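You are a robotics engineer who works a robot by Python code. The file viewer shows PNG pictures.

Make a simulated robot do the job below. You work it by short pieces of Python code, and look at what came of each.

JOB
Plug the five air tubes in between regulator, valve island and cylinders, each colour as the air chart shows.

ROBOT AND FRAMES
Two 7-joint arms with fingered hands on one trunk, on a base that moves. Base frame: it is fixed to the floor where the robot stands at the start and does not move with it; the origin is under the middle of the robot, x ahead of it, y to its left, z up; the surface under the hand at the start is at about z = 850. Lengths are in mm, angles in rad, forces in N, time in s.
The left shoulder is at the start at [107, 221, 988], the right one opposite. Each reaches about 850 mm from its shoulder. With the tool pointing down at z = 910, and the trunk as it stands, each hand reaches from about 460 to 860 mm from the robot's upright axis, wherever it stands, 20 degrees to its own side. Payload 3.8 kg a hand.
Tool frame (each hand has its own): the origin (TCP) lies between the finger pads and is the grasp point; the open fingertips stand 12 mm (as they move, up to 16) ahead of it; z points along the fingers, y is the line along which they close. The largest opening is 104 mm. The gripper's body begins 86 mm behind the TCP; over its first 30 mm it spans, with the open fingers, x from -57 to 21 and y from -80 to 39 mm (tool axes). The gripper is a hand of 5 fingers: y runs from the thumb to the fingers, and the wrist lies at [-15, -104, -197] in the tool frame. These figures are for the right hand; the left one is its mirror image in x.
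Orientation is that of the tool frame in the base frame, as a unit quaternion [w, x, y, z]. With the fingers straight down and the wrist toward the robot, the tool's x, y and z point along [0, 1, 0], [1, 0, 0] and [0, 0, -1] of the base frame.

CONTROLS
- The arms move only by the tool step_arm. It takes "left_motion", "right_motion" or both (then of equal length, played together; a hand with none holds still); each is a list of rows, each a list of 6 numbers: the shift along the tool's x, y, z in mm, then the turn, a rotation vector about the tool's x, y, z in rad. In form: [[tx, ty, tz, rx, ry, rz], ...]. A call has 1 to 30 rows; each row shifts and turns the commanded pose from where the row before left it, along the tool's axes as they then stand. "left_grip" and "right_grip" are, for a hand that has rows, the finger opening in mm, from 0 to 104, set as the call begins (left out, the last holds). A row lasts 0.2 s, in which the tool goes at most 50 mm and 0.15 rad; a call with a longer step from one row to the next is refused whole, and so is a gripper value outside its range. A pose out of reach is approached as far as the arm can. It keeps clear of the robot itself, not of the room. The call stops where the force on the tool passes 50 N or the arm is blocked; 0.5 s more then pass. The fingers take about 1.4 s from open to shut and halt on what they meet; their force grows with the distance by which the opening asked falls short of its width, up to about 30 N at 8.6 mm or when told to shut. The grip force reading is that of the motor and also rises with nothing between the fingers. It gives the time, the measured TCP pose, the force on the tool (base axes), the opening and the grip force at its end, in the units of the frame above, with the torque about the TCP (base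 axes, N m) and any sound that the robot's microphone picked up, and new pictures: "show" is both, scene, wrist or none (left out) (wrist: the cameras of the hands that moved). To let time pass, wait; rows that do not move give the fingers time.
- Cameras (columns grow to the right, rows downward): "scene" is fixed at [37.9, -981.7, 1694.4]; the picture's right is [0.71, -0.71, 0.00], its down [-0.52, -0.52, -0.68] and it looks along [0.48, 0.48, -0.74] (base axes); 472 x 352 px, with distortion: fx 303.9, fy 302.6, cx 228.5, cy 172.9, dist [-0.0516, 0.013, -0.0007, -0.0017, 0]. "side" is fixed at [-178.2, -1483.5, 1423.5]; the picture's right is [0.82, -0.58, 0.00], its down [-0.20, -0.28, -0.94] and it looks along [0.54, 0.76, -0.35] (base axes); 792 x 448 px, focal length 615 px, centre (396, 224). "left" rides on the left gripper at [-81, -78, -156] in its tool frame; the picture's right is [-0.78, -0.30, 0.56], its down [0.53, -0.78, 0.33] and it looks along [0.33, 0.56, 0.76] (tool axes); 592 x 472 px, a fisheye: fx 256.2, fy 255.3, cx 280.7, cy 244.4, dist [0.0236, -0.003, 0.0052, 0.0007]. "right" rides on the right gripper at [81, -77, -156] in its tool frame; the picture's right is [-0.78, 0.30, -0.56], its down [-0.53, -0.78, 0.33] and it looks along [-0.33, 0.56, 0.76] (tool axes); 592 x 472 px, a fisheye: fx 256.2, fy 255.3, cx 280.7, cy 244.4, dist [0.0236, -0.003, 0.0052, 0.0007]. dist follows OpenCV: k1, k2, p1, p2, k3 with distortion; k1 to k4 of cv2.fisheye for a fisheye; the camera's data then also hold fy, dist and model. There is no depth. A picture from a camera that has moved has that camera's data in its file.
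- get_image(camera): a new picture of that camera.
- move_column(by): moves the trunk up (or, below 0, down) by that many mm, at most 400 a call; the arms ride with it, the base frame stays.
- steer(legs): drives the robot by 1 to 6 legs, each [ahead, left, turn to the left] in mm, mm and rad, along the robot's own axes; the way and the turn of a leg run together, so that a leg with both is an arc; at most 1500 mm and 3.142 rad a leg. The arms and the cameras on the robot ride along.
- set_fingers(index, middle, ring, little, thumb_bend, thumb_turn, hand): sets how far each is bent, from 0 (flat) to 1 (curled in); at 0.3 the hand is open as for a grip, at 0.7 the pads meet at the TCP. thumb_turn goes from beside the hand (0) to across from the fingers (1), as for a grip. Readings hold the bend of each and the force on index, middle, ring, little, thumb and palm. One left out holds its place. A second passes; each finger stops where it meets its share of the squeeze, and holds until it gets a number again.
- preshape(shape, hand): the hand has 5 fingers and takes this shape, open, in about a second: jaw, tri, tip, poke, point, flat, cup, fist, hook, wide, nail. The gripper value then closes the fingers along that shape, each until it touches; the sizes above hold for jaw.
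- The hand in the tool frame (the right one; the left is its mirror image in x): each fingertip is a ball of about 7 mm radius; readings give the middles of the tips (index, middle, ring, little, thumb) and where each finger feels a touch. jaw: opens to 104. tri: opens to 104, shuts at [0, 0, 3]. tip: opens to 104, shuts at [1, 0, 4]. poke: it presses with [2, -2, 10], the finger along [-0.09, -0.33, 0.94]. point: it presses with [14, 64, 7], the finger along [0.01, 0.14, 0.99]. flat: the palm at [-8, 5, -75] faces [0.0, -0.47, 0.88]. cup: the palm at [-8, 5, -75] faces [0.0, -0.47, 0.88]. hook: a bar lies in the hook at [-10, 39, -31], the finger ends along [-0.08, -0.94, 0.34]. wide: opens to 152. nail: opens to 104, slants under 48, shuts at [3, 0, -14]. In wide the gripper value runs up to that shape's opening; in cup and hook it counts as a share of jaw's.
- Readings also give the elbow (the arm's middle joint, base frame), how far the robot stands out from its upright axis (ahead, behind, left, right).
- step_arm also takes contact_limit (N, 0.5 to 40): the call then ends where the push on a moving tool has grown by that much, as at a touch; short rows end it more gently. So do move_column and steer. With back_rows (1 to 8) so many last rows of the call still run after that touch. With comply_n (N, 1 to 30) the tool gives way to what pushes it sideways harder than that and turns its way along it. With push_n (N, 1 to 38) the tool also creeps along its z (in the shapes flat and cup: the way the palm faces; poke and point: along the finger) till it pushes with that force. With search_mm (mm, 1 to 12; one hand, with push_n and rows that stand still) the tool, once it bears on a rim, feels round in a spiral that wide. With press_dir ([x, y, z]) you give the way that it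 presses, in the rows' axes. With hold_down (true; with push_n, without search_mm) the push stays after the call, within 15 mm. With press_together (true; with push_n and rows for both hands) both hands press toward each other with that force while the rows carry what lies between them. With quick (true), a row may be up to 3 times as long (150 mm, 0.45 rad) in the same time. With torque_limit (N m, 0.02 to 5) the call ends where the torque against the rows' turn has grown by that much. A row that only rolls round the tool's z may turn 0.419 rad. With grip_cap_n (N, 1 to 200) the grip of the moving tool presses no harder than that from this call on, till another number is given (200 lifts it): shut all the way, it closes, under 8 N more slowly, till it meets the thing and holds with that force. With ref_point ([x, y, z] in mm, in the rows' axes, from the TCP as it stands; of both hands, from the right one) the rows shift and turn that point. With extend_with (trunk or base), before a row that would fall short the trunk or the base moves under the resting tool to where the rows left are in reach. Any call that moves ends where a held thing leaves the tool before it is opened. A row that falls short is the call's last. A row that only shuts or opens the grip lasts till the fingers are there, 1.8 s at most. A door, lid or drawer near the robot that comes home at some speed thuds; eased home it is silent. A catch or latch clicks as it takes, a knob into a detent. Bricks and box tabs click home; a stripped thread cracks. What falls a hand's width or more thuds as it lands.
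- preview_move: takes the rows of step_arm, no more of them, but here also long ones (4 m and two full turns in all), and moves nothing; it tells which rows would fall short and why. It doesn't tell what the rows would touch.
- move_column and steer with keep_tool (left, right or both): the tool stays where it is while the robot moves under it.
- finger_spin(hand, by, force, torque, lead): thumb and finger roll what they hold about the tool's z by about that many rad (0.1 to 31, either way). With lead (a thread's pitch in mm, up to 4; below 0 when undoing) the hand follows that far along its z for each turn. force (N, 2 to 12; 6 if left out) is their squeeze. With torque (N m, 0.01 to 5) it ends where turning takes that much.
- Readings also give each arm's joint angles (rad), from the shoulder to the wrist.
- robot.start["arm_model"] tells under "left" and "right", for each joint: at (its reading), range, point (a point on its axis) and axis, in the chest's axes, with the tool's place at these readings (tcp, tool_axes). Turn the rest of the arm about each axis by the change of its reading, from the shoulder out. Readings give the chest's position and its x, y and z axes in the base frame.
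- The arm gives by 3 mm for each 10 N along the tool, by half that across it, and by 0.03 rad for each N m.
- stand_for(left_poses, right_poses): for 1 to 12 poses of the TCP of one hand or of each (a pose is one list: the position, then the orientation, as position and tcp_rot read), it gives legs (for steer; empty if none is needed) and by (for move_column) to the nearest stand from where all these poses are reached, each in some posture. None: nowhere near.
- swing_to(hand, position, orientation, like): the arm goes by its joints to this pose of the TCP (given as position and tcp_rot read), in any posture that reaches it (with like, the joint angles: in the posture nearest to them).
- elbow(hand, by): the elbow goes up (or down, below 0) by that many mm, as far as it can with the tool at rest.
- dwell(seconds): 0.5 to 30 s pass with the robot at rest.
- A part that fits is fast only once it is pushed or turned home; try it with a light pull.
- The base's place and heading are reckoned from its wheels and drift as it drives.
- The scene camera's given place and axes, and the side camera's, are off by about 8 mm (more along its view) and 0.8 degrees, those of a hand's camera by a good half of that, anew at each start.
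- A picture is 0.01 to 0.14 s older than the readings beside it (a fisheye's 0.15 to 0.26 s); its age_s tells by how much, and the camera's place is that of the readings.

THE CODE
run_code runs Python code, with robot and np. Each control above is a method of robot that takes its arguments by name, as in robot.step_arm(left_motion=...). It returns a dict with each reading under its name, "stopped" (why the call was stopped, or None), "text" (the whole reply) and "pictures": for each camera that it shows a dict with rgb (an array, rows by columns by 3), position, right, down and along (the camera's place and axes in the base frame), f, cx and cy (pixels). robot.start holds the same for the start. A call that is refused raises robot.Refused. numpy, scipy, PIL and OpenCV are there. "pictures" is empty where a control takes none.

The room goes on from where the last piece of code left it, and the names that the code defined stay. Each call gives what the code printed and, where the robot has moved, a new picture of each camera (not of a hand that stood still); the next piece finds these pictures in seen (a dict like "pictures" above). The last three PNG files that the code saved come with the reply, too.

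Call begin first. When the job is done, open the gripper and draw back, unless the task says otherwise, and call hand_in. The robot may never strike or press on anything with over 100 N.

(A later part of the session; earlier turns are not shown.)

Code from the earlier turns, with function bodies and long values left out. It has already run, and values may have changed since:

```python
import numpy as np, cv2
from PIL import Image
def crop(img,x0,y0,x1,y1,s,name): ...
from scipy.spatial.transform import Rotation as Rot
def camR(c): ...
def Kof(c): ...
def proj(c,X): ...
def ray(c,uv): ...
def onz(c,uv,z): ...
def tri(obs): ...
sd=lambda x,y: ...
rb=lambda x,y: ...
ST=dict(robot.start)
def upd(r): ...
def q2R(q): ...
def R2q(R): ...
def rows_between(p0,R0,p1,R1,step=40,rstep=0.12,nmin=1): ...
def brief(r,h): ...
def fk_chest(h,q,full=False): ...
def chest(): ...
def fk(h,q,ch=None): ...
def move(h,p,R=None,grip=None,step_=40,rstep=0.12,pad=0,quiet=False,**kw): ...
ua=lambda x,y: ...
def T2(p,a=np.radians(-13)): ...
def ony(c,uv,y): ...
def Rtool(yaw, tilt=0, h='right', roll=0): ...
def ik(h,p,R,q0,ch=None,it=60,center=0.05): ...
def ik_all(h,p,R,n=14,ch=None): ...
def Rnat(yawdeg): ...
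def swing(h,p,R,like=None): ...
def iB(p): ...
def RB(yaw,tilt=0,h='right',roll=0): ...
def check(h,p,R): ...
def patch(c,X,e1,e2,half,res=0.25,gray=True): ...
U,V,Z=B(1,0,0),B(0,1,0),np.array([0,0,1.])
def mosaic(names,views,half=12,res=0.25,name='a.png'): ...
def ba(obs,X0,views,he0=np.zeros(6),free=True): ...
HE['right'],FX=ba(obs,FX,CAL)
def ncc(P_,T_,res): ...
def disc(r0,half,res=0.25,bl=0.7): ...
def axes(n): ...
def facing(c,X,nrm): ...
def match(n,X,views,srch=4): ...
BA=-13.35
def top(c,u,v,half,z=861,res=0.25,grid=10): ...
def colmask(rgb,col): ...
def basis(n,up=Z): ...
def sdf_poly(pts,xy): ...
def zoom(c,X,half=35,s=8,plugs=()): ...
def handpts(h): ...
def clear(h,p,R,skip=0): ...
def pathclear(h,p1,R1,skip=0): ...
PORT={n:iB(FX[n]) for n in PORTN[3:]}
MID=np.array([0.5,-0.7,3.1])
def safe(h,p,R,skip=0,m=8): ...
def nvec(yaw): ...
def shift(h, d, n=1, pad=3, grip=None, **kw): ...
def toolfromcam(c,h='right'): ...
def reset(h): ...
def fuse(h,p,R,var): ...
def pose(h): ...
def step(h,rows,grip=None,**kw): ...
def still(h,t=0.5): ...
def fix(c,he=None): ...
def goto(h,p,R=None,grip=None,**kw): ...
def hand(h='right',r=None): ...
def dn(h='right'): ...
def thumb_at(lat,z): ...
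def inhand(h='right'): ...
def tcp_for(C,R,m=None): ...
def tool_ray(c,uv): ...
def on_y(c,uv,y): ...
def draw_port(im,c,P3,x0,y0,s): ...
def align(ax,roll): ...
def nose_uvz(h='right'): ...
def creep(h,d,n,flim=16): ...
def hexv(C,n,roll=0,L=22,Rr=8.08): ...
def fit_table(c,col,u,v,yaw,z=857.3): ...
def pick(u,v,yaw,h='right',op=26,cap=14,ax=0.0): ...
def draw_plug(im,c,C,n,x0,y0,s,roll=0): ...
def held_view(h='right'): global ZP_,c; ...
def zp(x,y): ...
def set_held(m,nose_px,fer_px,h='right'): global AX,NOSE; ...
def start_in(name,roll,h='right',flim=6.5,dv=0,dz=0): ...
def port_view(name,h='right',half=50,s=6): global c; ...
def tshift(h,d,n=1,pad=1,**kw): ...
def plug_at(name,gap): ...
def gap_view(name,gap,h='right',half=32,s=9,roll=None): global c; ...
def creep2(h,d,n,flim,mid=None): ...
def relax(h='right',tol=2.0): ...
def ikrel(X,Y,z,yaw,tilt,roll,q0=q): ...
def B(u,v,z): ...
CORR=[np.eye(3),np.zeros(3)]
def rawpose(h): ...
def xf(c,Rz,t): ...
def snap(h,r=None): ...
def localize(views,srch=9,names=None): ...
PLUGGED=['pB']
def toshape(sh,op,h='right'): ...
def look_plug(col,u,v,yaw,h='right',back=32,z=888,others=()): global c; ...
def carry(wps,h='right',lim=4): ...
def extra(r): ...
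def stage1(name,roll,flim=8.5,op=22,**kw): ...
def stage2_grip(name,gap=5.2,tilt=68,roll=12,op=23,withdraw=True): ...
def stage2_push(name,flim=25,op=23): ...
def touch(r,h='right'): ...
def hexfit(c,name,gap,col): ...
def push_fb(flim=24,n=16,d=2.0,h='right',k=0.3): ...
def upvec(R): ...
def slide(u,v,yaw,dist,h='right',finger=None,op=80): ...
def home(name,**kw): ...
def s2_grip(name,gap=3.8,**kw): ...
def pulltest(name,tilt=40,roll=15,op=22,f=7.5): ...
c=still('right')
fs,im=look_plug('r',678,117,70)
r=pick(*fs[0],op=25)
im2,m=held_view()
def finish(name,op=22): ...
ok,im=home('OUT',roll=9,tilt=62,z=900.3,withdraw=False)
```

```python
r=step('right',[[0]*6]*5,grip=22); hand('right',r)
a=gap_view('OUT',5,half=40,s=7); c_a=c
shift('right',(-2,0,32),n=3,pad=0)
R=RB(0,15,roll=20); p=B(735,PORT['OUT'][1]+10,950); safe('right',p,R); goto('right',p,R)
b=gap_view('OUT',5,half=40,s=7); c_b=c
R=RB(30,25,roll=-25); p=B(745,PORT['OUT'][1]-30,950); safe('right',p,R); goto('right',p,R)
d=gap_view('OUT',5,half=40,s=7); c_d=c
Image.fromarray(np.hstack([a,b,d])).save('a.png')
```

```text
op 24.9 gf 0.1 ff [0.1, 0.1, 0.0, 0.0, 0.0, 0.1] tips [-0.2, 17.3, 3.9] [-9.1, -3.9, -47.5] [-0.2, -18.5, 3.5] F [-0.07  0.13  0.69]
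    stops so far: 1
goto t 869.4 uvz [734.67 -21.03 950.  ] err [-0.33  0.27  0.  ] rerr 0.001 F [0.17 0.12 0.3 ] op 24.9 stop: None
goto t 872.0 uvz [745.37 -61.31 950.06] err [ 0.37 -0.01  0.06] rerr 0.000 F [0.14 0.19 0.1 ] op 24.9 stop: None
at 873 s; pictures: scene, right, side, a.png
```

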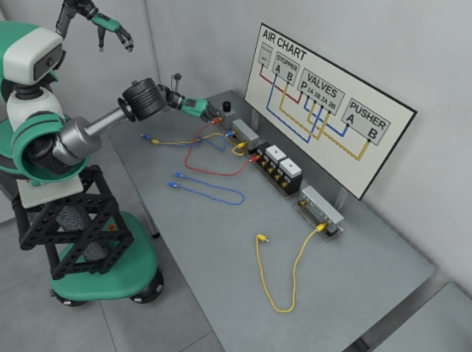

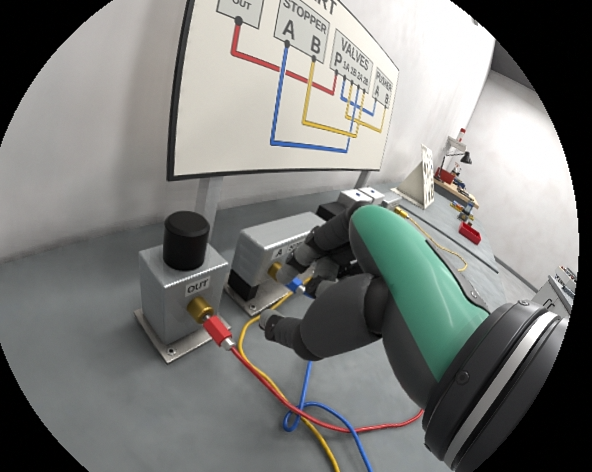

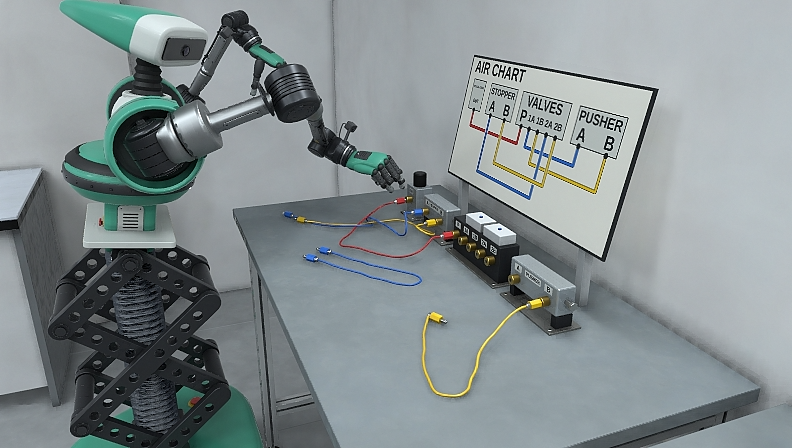

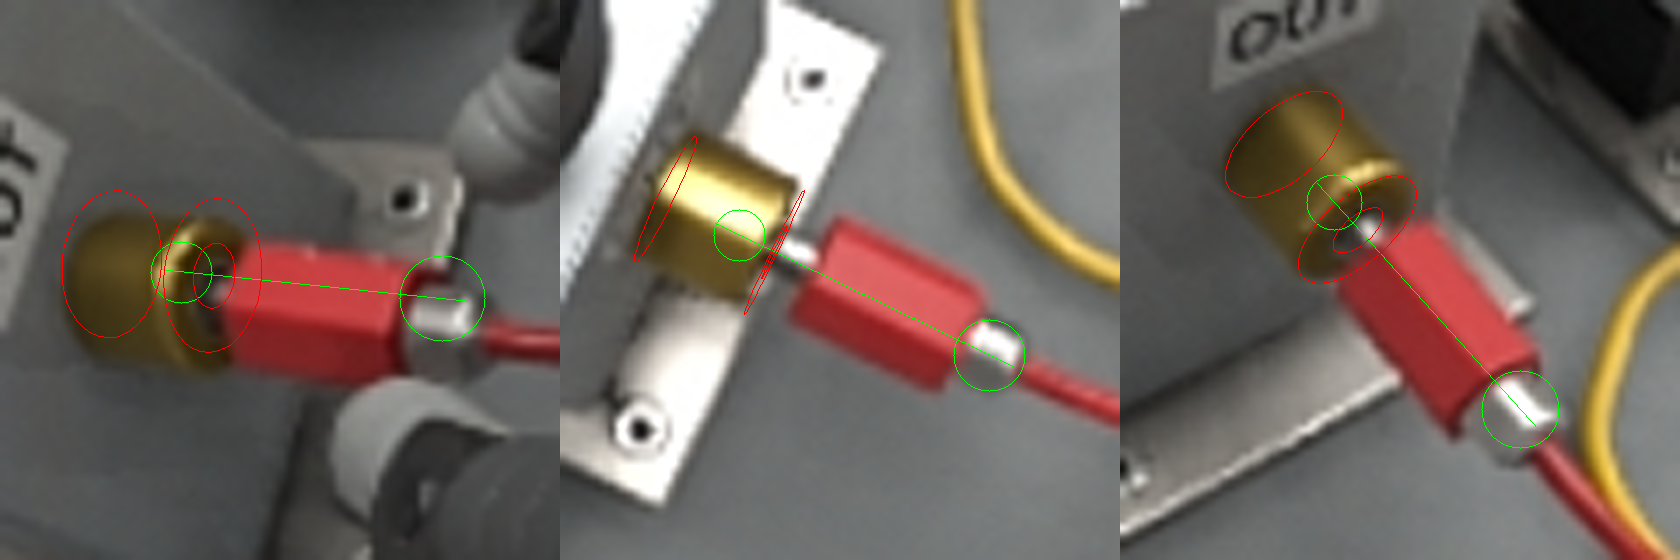

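```python
def gv_px(c_,name,x,y,half=40,s=7):
    p=np.round(proj(fix(c_),B(777,PORT[name][1],PORT[name][2]))[0]).astype(int)-half; return (np.array([x,y])+.5)/s-.5+p
X,e=tri([(fix(c_b),gv_px(c_b,'OUT',432,352)),(fix(c_d),gv_px(c_d,'OUT',393,418))]); print(iB(X),e)
X2,e=tri([(fix(c_b),gv_px(c_b,'OUT',208,245)),(fix(c_d),gv_px(c_d,'OUT',237,229))]); print(iB(X2),e)
R=RB(0,45,roll=10); p=B(720,PORT['OUT'][1],960); safe('right',p,R); goto('right',p,R)
fx_=iB(X)
ok,im=home('OUT',roll=9,tilt=63,z=max(fx_[2],898.3),dv=np.clip(fx_[1]-PORT['OUT'][1],-1,1),gap=4.2,withdraw=False)
Image.fromarray(im).save('a.png')
```

```text
[755.58 -31.55 898.28] [array([-0.6,  0.3]), array([0.8, 0. ])]
[787.67 -32.   899.04] [array([ 0.1, -0.1]), array([-0.2, -0. ])]
goto t 874.4 uvz [720.14 -31.55 959.98] err [ 0.14 -0.25 -0.02] rerr 0.000 F [-0.22  0.18  0.08] op 24.9 stop: None
goto t 877.5 uvz [749.86 -37.43 926.65] err [-0.43 -0.08  0.08] rerr 0.001 F [ 0.28  0.12 -0.24] op 16.9 stop: None
goto t 878.7 uvz [750.04 -36.7  920.72] err [-0.25 -0.3   0.07] rerr 0.001 F [ 0.17 -0.34 -0.09] op 16.9 stop: None
[1.918, 0.243, -2.122, 1.634, -2.37, 1.651, 0.466] [403.0, -321.8, 1164.9]
goto t 881.0 uvz [750.57 -33.05 898.92] err [ 0.28 -0.09 -0.  ] rerr 0.001 F [ 0.93 -0.32  0.82] op 16.9 stop: None
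op 1.7 gf 4.1 ff [5.9, 0.1, 0.0, 0.0, 7.0, 0.1] tips [1.3, 8.3, 3.5] [-8.7, -3.5, -56.3] [0.3, -11.5, 4.2] F [-0.29  0.72  0.95]
    right_touch: [[0.7, 5.5, 5.3], -, -, -, [1.6, -6.1, 4.6]]
    stops so far: 1
dx 0.35
op 5.4 gf 4.3 ff [4.3, 0.0, 0.0, 0.0, 5.2, 0.0] tips [0.5, 8.8, 3.6] [-7.4, -3.3, -55.4] [0.2, -11.5, 3.0] F [-0.54  0.51  0.34]
    right_touch: [[1.2, 4.6, 5.1], -, -, -, [0.2, -5.5, 3.7]]
    stops so far: 1
dx 0.35
op 7.9 gf 4.3 ff [3.7, 0.0, 0.0, 0.0, 4.9, 0.1] tips [1.0, 9.0, 2.5] [-7.3, -3.2, -56.4] [-0.1, -11.7, 2.8] F [-0.49  0.52  0.13]
    right_touch: [[1.6, 4.9, 4.7], -, -, -, [-0.8, -6.2, 3.6]]
    stops so far: 1
dx -0.049999999999999975
GRIP NOT OK
at 897 s; pictures: scene, right, side, a.png
```

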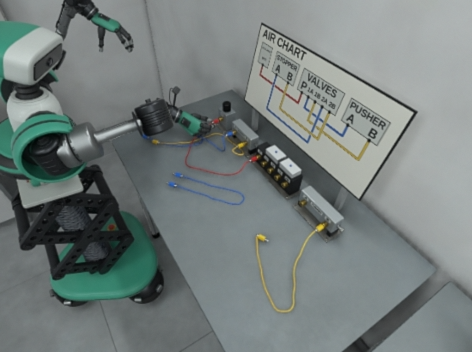

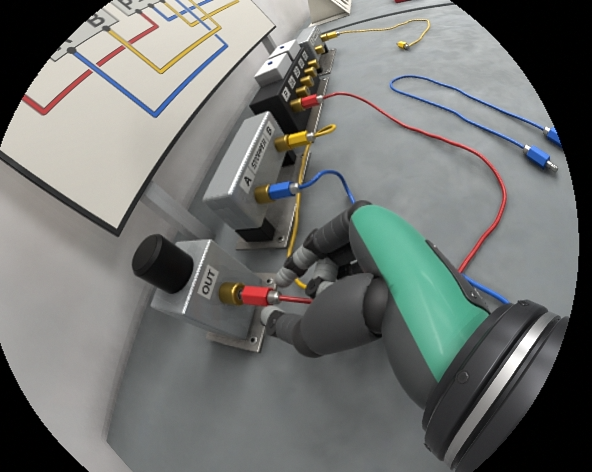

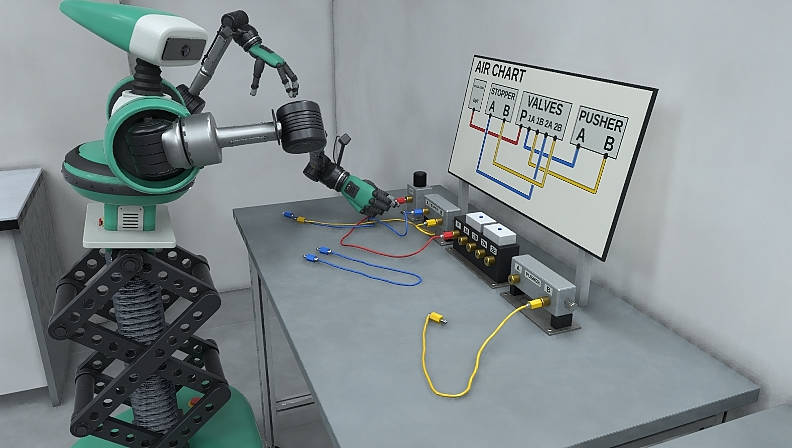

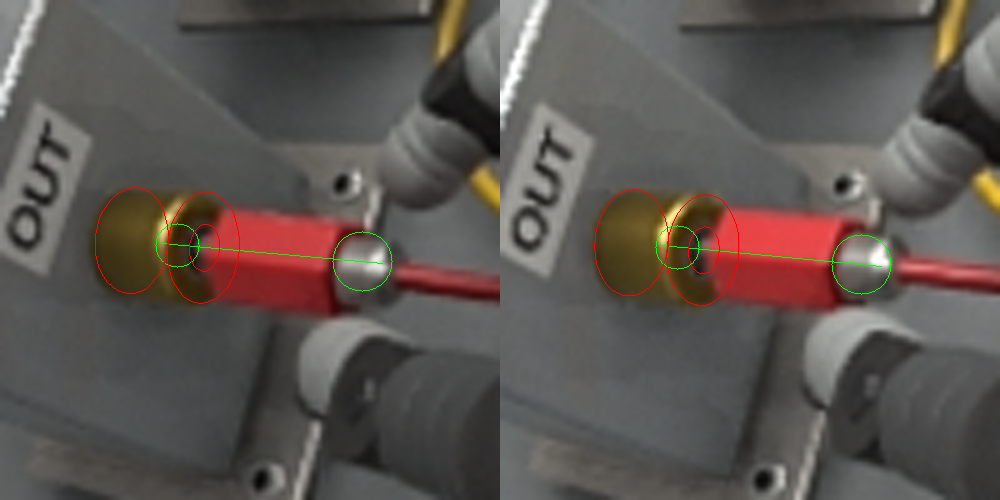

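```python
shift('right',(-1.5,0,0))
r=step('right',[[0]*6]*10,grip=0,grip_cap_n=10); hand('right',r)
if r['right_finger forces'][0]>3.5 and r['right_finger forces'][4]>3.5:
    r=push_fb(flim=22)
    if any('snap' in l for l in extra(r)): im=finish('OUT')
    else: im=gap_view('OUT',None,half=50,s=5)
Image.fromarray(im).save('a.png')
```

```text
op 2.4 gf 4.8 ff [4.7, 0.0, 0.1, 0.1, 5.2, 0.1] tips [0.7, 7.8, 5.3] [-9.4, -3.4, -57.0] [0.1, -11.6, 2.9] F [-0.5   0.08  0.43]
    right_touch: [[1.0, 3.6, 5.0], -, -, -, [-1.5, -5.8, 4.8]]
    stops so far: 1
[753.05 -31.85 898.32] F [-3.46 -0.05  0.83] op 0.3 [1.9 8.5 5.1] [ -0.2 -11.1   2.6] 10.7 11.0 []
[753.53 -31.74 898.32] F [-7.11 -0.6   0.76] op 0.2 [1.9 8.5 5.1] [ -0.2 -11.1   2.6] 12.0 11.2 []
[754.77 -30.58 900.23] F [-9.72 -0.08  1.05] op 0.2 [1.9 8.5 5.1] [ -0.5 -11.6   3. ] 12.8 11.9 []
[755.26 -30.47 900.42] F [-12.22  -0.76   0.77] op 0.2 [1.9 8.5 5.1] [ -0.5 -11.6   3. ] 13.8 11.6 []
[753.91 -31.98 899.92] F [-15.72  -1.35   1.13] op 0.2 [1.9 8.5 5.1] [ -2.1 -10.7   1.8] 15.5 12.0 []
[756.45 -31.61 899.77] F [-17.85  -1.15   0.91] op 0.1 [1.2 7.  4.4] [ -2.7 -11.4   4.5] 13.9 9.3 []
[756.22 -31.78 900.11] F [-20.44  -1.8    1.87] op 0.2 [1.2 7.  4.4] [ -2.5 -11.4   2.9] 16.3 9.8 []
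[755.7  -31.79 900.01] F [-22.51  -0.99   1.  ] op 0.3 [1.2 7.  4.4] [ -2.5 -11.4   2.9] 16.7 10.2 []
at 909 s; pictures: scene, right, left, side, a.png
```

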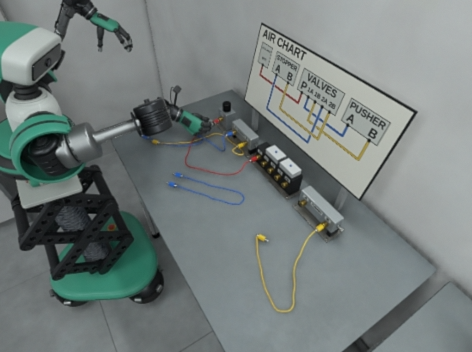

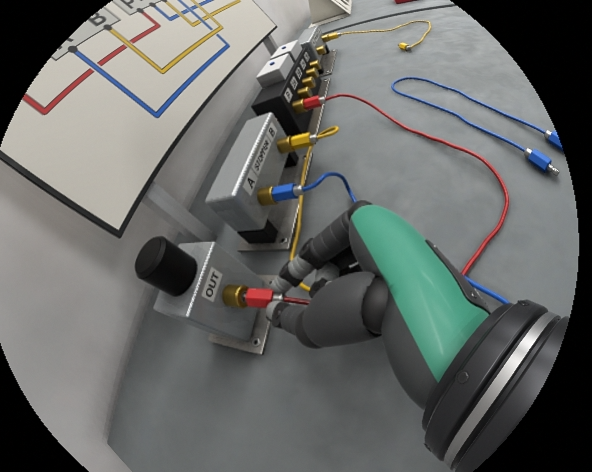

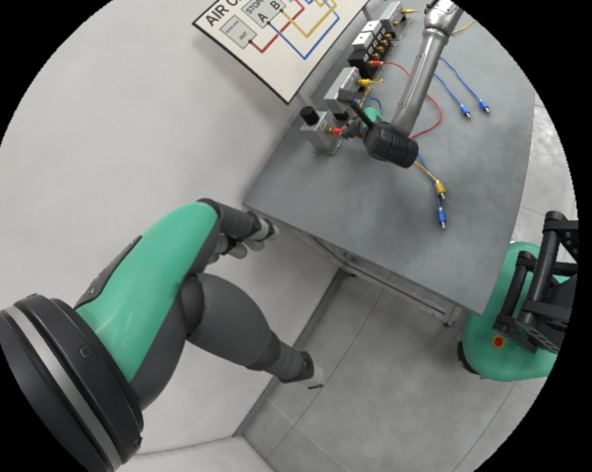

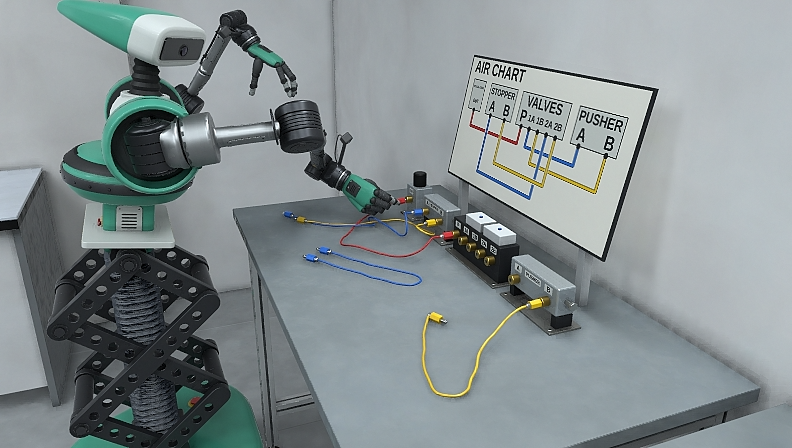

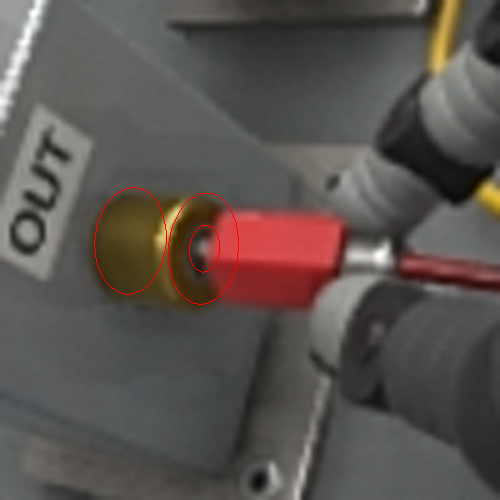

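```python
def twist(deg,h='right',axis=Z):
    p,R=pose(h); w=R.T@axis*np.radians(deg); d=MID-Rot.from_rotvec(w).as_matrix()@MID
    r=step(h,[[float(a) for a in np.r_[d,w]]]+[[0.]*6]*3); print('twist',iB(r[h+'_mean force']),r[h+'_finger forces'],extra(r)); return r
r=twist(-4)
if not extra(r): r=twist(-4)
if not extra(r): r=push_fb(flim=28,n=4,d=1.5)
sn=any('snap' in l for l in extra(r))
Image.fromarray(gap_view('OUT',None,half=50,s=5)).save('a.png')
```

```text
twist [-21.44  -0.18   1.34] [14.9, 0.0, 0.0, 0.0, 10.9, 0.0] []
twist [-20.87   0.12   1.53] [13.6, 0.0, 0.0, 0.1, 11.8, 0.1] []
[757.92 -31.52 900.09] F [-22.26   0.39   2.28] op 0.3 [1.2 7.  4.4] [-4.9 -9.4  3.4] 14.8 11.9 []
[762.27 -32.54 901.19] F [-19.57   0.9    1.93] op 0.3 [1.2 7.  4.4] [-4.9 -9.4  3.4] 12.4 10.9 ['heard: snap']
at 913 s; pictures: scene, right, side, a.png
```

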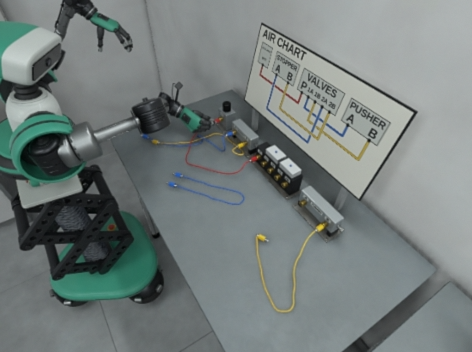

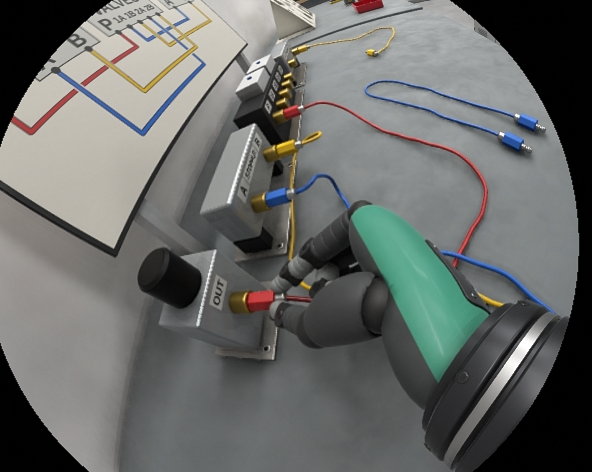

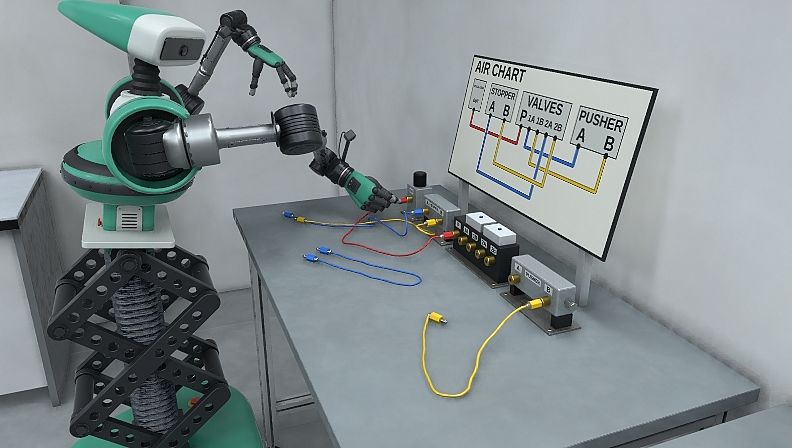

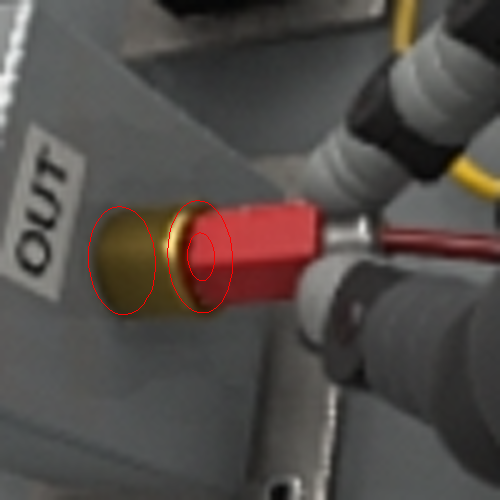

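```python
a=finish('OUT')
goto('right',B(640,-120,970),RB(40,0)); toshape('nail',27)
p,R=B(560,-130,1000),RB(60); safe('right',p,R); goto('right',p,R); c=still('right')
b=top(c,610,-70,200,z=854,res=.5,grid=20); b[:500,:0]=0
Image.fromarray(np.hstack([np.pad(a,((0,b.shape[0]-500),(0,0),(0,0))),b])).save('a.png')
```

```text
[762.44 -32.4  901.19] F [-20.13   0.6    3.19] op 0.3 [1.2 7.  4.4] [-4.9 -9.4  3.4] 13.9 11.7 []
relax [-7.03  1.2   1.9 ]
relax [-3.21  0.46  1.2 ]
relax [-2.11  0.17  2.79]
relax [0.61 1.16 2.7 ]
goto t 924.4 uvz [770.88 -42.51 935.9 ] err [-0.35 -0.17 -0.  ] rerr 0.003 F [ 0.3   0.35 -0.27] op 21.9 stop: None
goto t 926.9 uvz [770.96 -33.09 902.25] err [-0.26  0.19  0.16] rerr 0.001 F [ 0.13 -0.21 -0.58] op 21.9 stop: None
op 8.0 gf 15.4 ff [15.6, 0.0, 0.0, 0.0, 15.1, 0.0] tips [1.7, 10.6, 4.9] [-8.1, -3.1, -59.0] [0.1, -13.2, 2.8] F [ 0.18 -0.32  0.2 ]
    right_touch: [[1.1, 6.0, 3.1], -, -, -, [-0.6, -7.8, 3.2]]
    stops so far: 1
[773.19 -31.13 900.85] F [4.06 1.   0.01] op 7.9 [ 1.7 10.6  4.9] [  0.1 -13.2   2.8] 14.3 14.8 []
[774.36 -30.85 900.55] F [ 6.69  1.26 -0.13] op 7.9 [ 1.7 10.6  4.9] [  0.1 -13.2   2.8] 14.1 14.6 []
[774.54 -32.54 901.26] F [8.99 1.43 0.19] op 8.1 [ 1.7 10.6  4.9] [  2.4 -12.3   3.6] 13.6 14.6 []
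relax [ 3.3   1.43 -0.06]
relax [ 2.1   1.19 -0.07]
relax [0.37 0.53 0.09]
goto t 941.1 uvz [734.69 -22.03 949.62] err [-0.31 -0.73 -0.38] rerr 0.001 F [-0.32  0.12 -0.03] op 19.0 stop: None
goto t 944.0 uvz [ 640.5  -119.74  969.96] err [ 0.5   0.26 -0.04] rerr 0.002 F [ 0.11 -0.17  0.3 ] op 19.0 stop: None
goto t 949.1 uvz [ 559.95 -130.69  999.5 ] err [-0.05 -0.69 -0.5 ] rerr 0.001 F [-0.42 -0.09 -0.2 ] op 26.9 stop: None
at 950 s; pictures: scene, right, side, a.png
```

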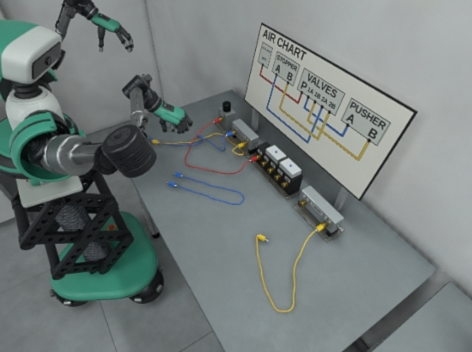

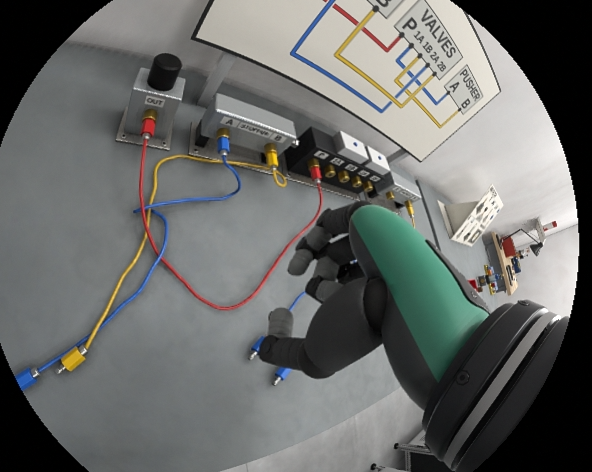

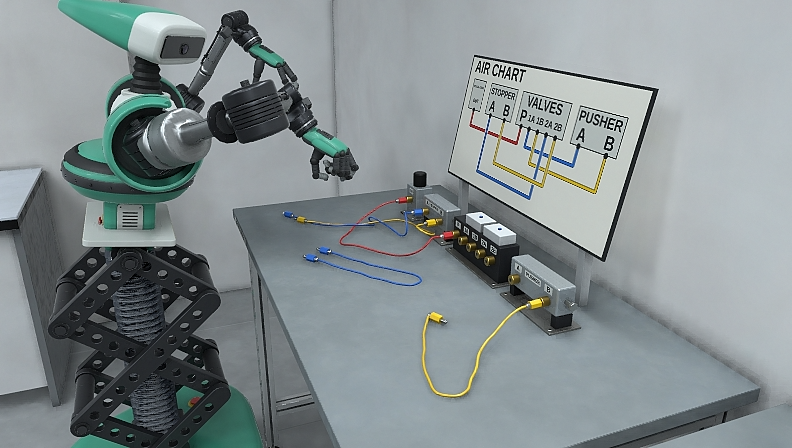

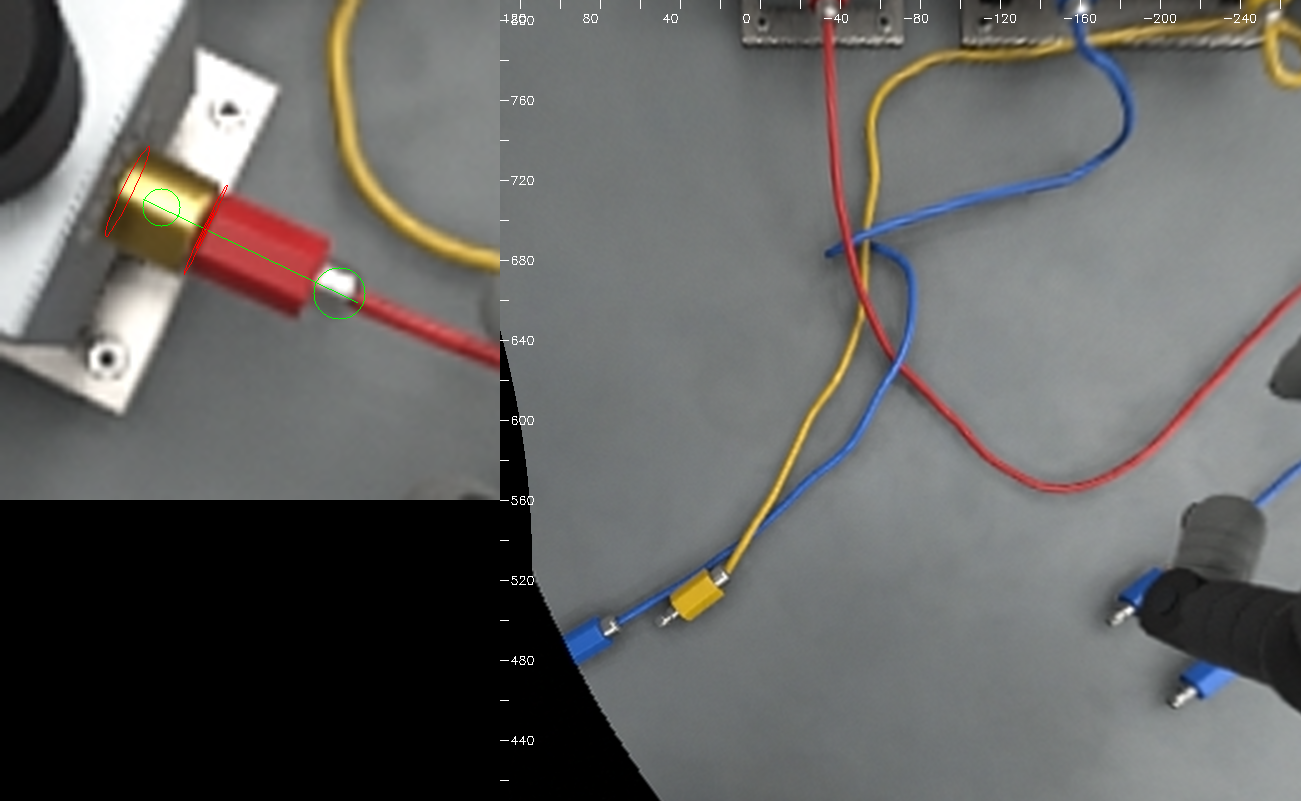

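```python
def rpos(): x,y,th=ST['robot x, y, heading']; p=iB(CORR[0]@np.array([x,y,0])+CORR[1]); return p[0],p[1],np.degrees(th)-BA
def drive(u,v,hd=0):
    u0,v0,a=rpos(); a=np.radians(a); du,dv=u-u0,v-v0
    legs=[[float(du*np.cos(a)+dv*np.sin(a)),float(-du*np.sin(a)+dv*np.cos(a)),0]]
    if abs(np.radians(hd)-a)>0.012: legs.append([0,0,float(np.radians(hd)-a)])
    r=upd(robot.steer(legs=legs)); reset('right'); reset('left'); print('drive',r['stopped'],rpos())
def reloc(poses):
    LV=[]
    for u,v,z,yaw,tilt,roll in poses:
        p,R=B(u,v,z),RB(yaw,tilt,roll=roll); safe('right',p,R); goto('right',p,R); LV.append(still('right'))
    localize(LV); return LV
drive(122,-240)
LV=reloc([(650,-380,940,50,10,0),(670,-480,935,50,15,-5),(670,-580,935,40,10,0)])
for n in('1A','1B','2A','2B','pA'):
    print(n,PORT[n],[iB(onz(fix(LV[i]),uv,900.5))[:2] for i,uv in match(n,FX[n],LV).items()])
```

```text
drive None (np.float64(122.54346605548827), np.float64(-240.50380231320128), np.float64(-0.28639552411359226))
goto t 953.6 uvz [ 649.8  -380.39  939.43] err [-0.2  -0.39 -0.57] rerr 0.003 F [ 0.47 -0.01 -0.19] op 26.9 stop: None
goto t 955.3 uvz [ 670.43 -479.92  935.8 ] err [0.43 0.08 0.8 ] rerr 0.001 F [ 0.47 -0.16 -0.21] op 26.9 stop: None
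goto t 957.1 uvz [ 669.42 -580.23  934.37] err [-0.58 -0.23 -0.63] rerr 0.002 F [-0.25 -0.44 -0.27] op 26.9 stop: None
n 34 x [ 0.59 -2.1  -1.04 -0.04] rms 0.63
n 35 x [-0.1   0.05  0.13  0.03] rms 0.66
n 34 x [ 0.1  -0.05 -0.14 -0.03] rms 0.63
['1A', '1B', '2A', '2B', 'l1A', 'l1B', 'l2A', 'l2B', 'lP', 'led1', 'led2', 'lpA', 'pA', 'psL', 'vsL', 'vsR']
1A [ 786.6  -345.53  900.5 ] [array([ 787.98, -346.39]), array([ 786.66, -345.37])]
1B [ 786.6  -385.67  900.5 ] [array([ 787.54, -386.45]), array([ 786.32, -385.31])]
2A [ 786.6  -425.52  900.5 ] [array([ 787.14, -426.54]), array([ 785.84, -425.24]), array([ 788.04, -425.2 ])]
2B [ 786.6  -465.52  900.5 ] [array([ 785.52, -465.17]), array([ 787.73, -465.25])]
pA [ 786.6  -560.41  900.5 ] [array([ 786.92, -560.43])]
at 958 s; pictures: scene, right, left, side
```

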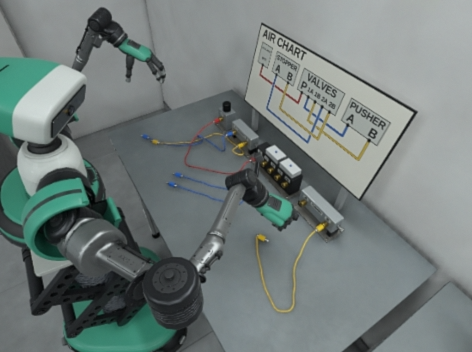

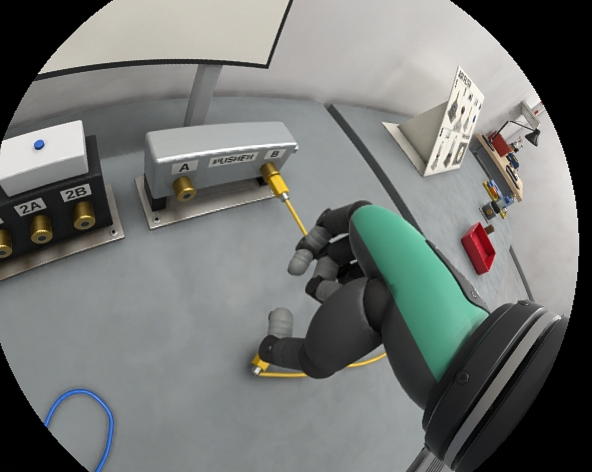

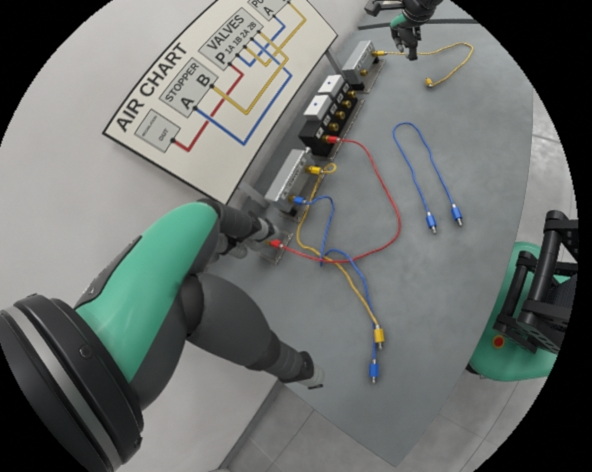

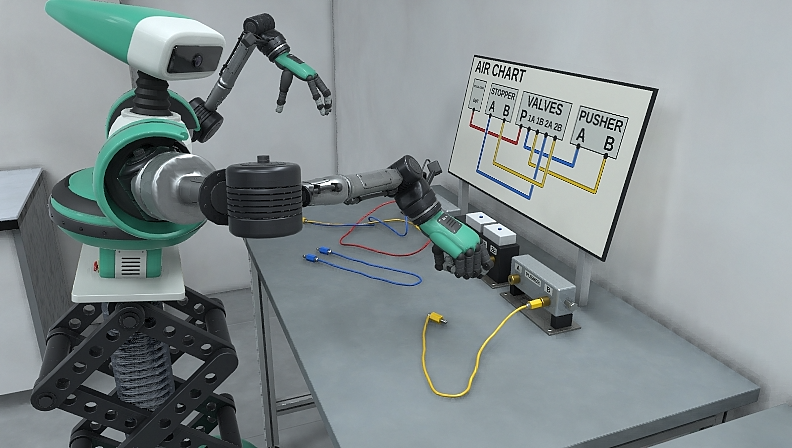

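```python
goto('right',B(600,-350,950),RB(80,0))
fs,im=look_plug('b',513,-193,130,others=[('b',473,-225,128)])
g=slide(*fs[1],22,finger=4,op=62)
fs,im=look_plug('b',*fs[0],others=[('b',*g)])
Image.fromarray(im).save('a.png')
```

```text
goto t 959.7 uvz [ 599.08 -351.03  949.88] err [-0.92 -1.03 -0.12] rerr 0.003 F [-0.27  0.15  0.14] op 26.9 stop: None
goto t 962.0 uvz [ 534.47 -216.38  887.67] err [ 0.91  1.14 -0.33] rerr 0.004 F [-0.21  0.59 -0.45] op 26.9 stop: None
plug [ 515.97 -190.15  127.21]
plug [ 475.8  -220.1   126.33]
[2.04, 0.578, -2.025, 2.201, -2.161, 0.846, -1.95] [277.2, -683.7, 1204.0]
goto t 963.6 uvz [ 526.05 -185.58  892.54] err [0.44 0.13 0.24] rerr 0.001 F [ 0.26 -0.25  0.21] op 61.5 stop: None
[-0.3 38.2 -4.2] [ -0.1 -39.8  -4. ]
goto t 966.4 uvz [ 526.94 -185.12  857.  ] err [ 0.23 -0.1  -0.5 ] rerr 0.001 F [-0.49 -0.5   0.17] op 61.7 stop: None
goto t 968.4 uvz [ 501.89 -203.28  857.69] err [0.15 0.11 0.19] rerr 0.001 F [-0.14 -0.3  -0.26] op 61.7 stop: None
goto t 969.4 uvz [ 505.09 -201.07  883.48] err [-0.02 -0.16 -0.2 ] rerr 0.001 F [-0.04 -0.32 -0.12] op 61.7 stop: None
goto t 972.4 uvz [ 535.11 -215.68  888.46] err [-0.21 -0.04  0.46] rerr 0.001 F [0.18 0.44 0.03] op 26.8 stop: None
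plug [ 516.8  -189.5   126.43]
plug [ 458.03 -234.51  136.12]
[2.021, 0.583, -2.002, 2.213, -2.185, 0.888, -1.899] [275.0, -683.5, 1196.5]
at 973 s; pictures: scene, right, side, a.png
```

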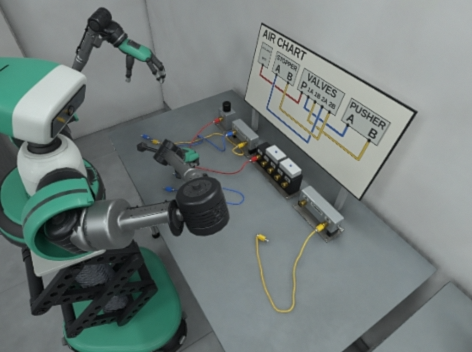

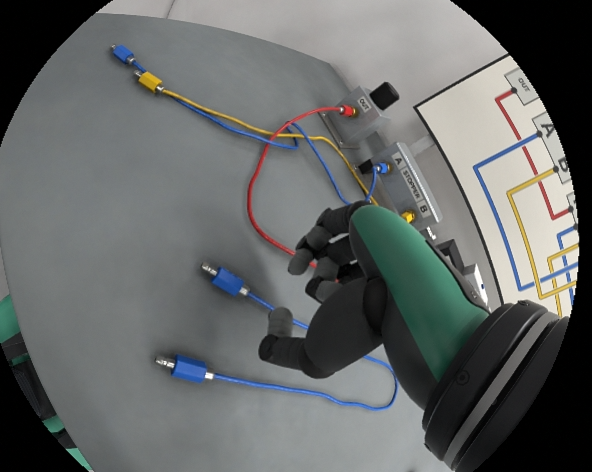

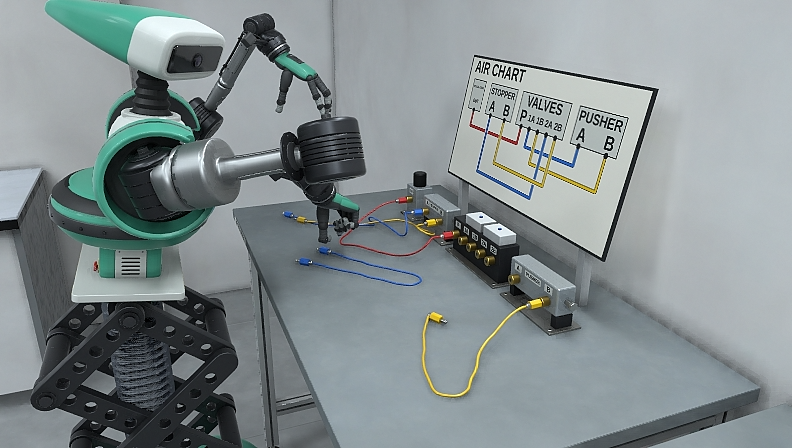

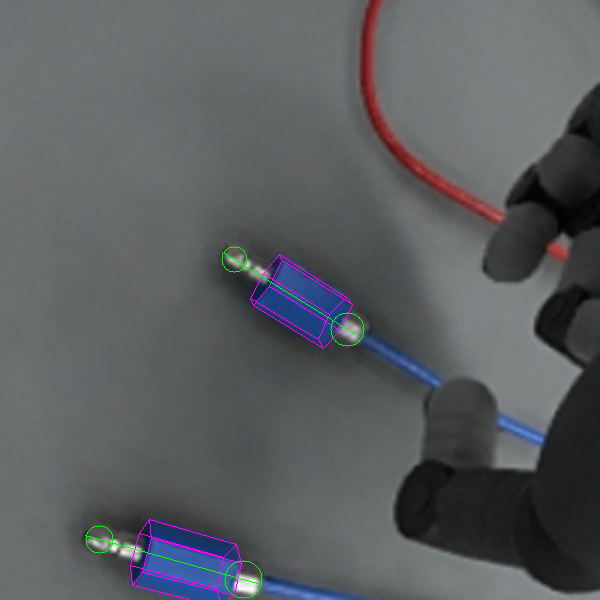

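```python
r=pick(*fs[0],op=25)
if not r['stopped']:
    ok=carry([(525,-205,910,110),(545,-260,925,50),(620,-345,920,5,20),(690,-348,905,0,35),(735,-345.5,900.5,0,35)])
im2,m=held_view(); Image.fromarray(im2).save('a.png')
```

```text
goto t 973.8 uvz [ 518.41 -191.78  863.82] err [-0.05 -0.03 -0.18] rerr 0.000 F [ 0.09 -0.04 -0.04] op 25.9 stop: None
goto t 976.0 uvz [ 519.74 -191.75  844.4 ] err [ 1.28 -0.    4.4 ] rerr 0.000 F [0.19 0.05 0.3 ] op 25.8 stop: stopped in row 9 (right hand): the force on the tool changed by as much as was asked; the commanded pose now lies on the row's line, as far along as the tool got
op 12.4 gf 4.5 ff [5.8, 0.0, 0.1, 0.0, 6.2, 0.1] tips [2.8, 11.4, -14.4] [-8.9, -3.2, -54.8] [3.5, -14.3, -14.8] F [ 0.51 -0.21  3.26]
    right_touch: [[4.2, 8.8, -14.0], -, -, -, [2.3, -9.3, -13.4]]
    stops so far: 1
op 7.8 gf 13.6 ff [12.1, 0.0, 0.1, 0.1, 12.1, 0.1] tips [4.2, 10.0, -13.8] [-8.1, -3.4, -58.6] [2.6, -14.3, -15.6] F [ 0.2   0.3  -0.11]
    right_touch: [[3.3, 5.9, -15.2], -, -, -, [2.7, -9.1, -13.0]]
    stops so far: 1
goto t 984.0 uvz [ 525.39 -208.01  895.43] err [-0.56 -0.38 -0.57] rerr 0.002 F [-0.14  0.22  0.21] op 7.8 stop: None
goto t 987.7 uvz [ 543.82 -262.2   910.28] err [ 0.62 -0.06 -0.72] rerr 0.001 F [ 0.23  0.01 -0.07] op 7.8 stop: None
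goto t 992.7 uvz [ 616.68 -340.95  906.9 ] err [-0.11 -0.48  0.06] rerr 0.002 F [ 0.55  0.07 -0.19] op 8.5 stop: None
goto t 997.1 uvz [ 687.29 -339.47  893.2 ] err [ 0.09  0.5  -0.33] rerr 0.001 F [-0.02 -0.   -0.02] op 7.7 stop: None
goto t 999.4 uvz [ 731.96 -337.26  888.93] err [-0.24  0.21 -0.11] rerr 0.002 F [ 0.02  0.36 -0.1 ] op 7.8 stop: None
op 7.8 gf 14.6 ff [11.5, 0.0, 0.1, 0.1, 11.6, 0.1] tips [7.3, 10.0, -14.2] [-8.1, -3.4, -58.6] [5.6, -13.8, -15.4] F [ 0.02  0.36 -0.1 ]
    right_touch: [[5.8, 6.6, -15.2], -, -, -, [5.7, -9.2, -13.6]]
    stops so far: 1
[1.752, 0.445, -1.677, 1.192, -1.543, 1.506, -0.841] [310.7, -653.8, 1134.6]
tips mid [  6.45  -1.9  -14.8 ] dx 1.7000000000000002
at 1000 s; pictures: scene, right, side, a.png
```

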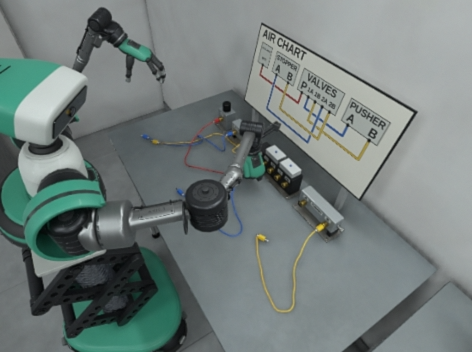

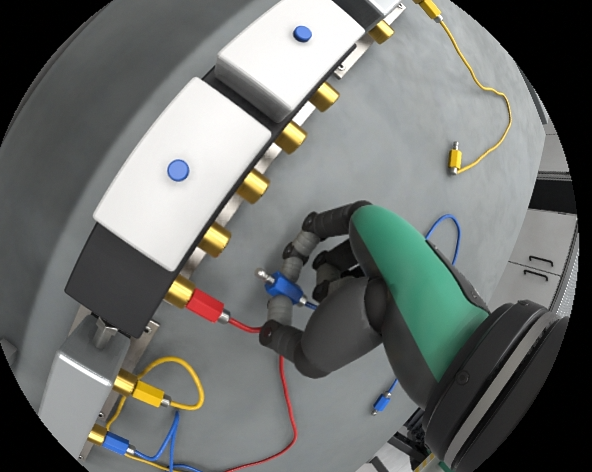

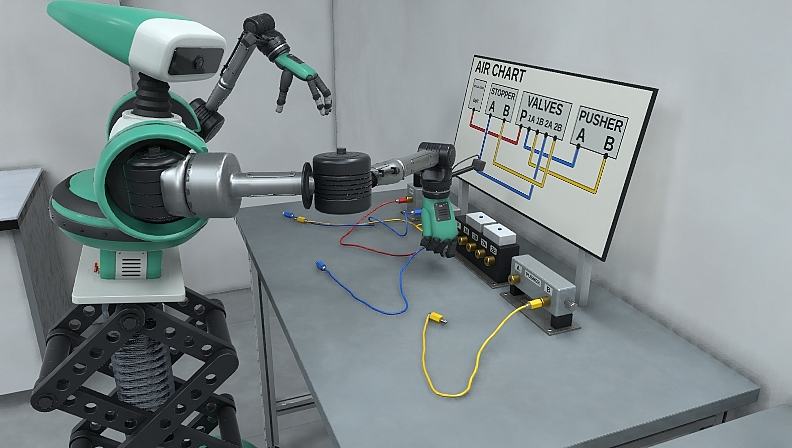

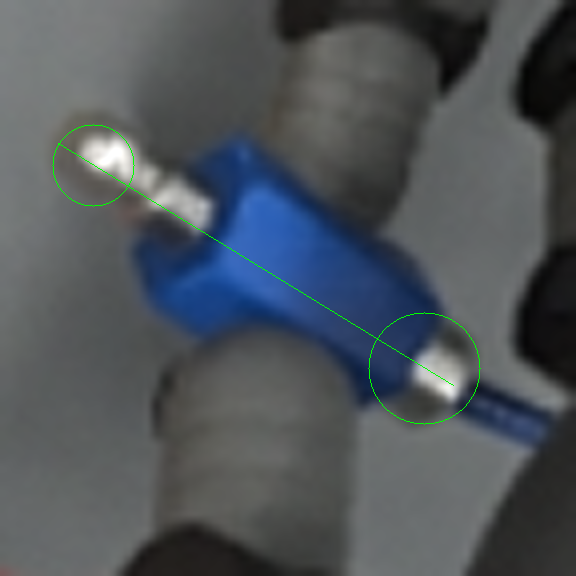

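```python
set_held(m,(98,156),(432,366))
ok,im=stage1('1A',35,op=20)
Image.fromarray(im).save('a.png')
```

```text
nose [ 28.03  -1.9  -16.54] [ 27.59  -1.34 -15.47] fer [ -8.62  -1.9  -15.88] ax [ 1.    0.01 -0.02]
goto t 1000.8 uvz [ 746.64 -338.54  887.76] err [-0.02 -0.09  0.35] rerr 0.001 F [ 0.02 -0.33 -0.21] op 7.8 stop: None
goto t 1002.0 uvz [ 752.1  -338.6   887.15] err [-0.06 -0.15 -0.26] rerr 0.001 F [ 0.46 -0.17 -0.16] op 7.8 stop: None
nose [ 780.14 -345.32  900.04]
[ 783.74 -345.32  899.95] F [ 0.35 -0.28 -0.42] T [-0.01 -0.04 -0.03] op 7.8 [7.3, 10.0, -14.2] [5.6, -13.8, -15.4] []
[ 784.66 -345.54  900.74] F [ 0.05 -0.01  0.08] T [-0.04 -0.01  0.03] op 7.8 [7.3, 10.0, -14.2] [5.6, -13.8, -15.4] []
[ 786.91 -344.81  900.75] F [-1.24 -0.38 -1.08] T [ 0.01  0.   -0.07] op 7.8 [7.3, 10.0, -14.2] [5.6, -13.8, -15.4] []
[ 788.6  -345.96  899.05] F [-3.67 -0.65 -0.63] T [ 0.01 -0.05 -0.06] op 7.8 [7.3, 10.0, -14.2] [5.6, -13.8, -15.4] []
[ 790.03 -346.    899.74] F [-4.47 -0.39 -0.83] T [ 0.   -0.05 -0.05] op 7.8 [7.3, 10.0, -14.2] [5.6, -13.8, -15.4] []
[ 791.98 -346.84  901.15] F [-3.17 -0.04 -1.12] T [ 0.   -0.01 -0.03] op 7.8 [7.3, 10.0, -14.2] [5.6, -13.8, -15.4] []
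[ 790.86 -345.04  900.05] F [-4.97 -1.32 -0.8 ] T [ 0.04 -0.03 -0.07] op 7.8 [7.3, 10.0, -14.2] [5.6, -13.8, -15.4] []
[ 793.69 -346.25  900.05] F [-6.57 -1.42 -0.63] T [ 0.04 -0.07 -0.08] op 7.8 [6.2, 9.8, -14.0] [4.7, -14.0, -14.6] []
[ 793.65 -345.69  900.14] F [-8.64 -1.53 -1.11] T [ 0.04 -0.06 -0.1 ] op 7.8 [6.2, 9.8, -14.0] [4.7, -14.0, -14.6] []
[ 793.28 -345.38  900.22] F [-1.49 -0.06  0.82] T [-0.03 -0.07  0.05] op 7.7 [3.1, 10.8, -13.9] [5.7, -13.7, -14.9] []
at 1015 s; pictures: scene, right, side, a.png
```

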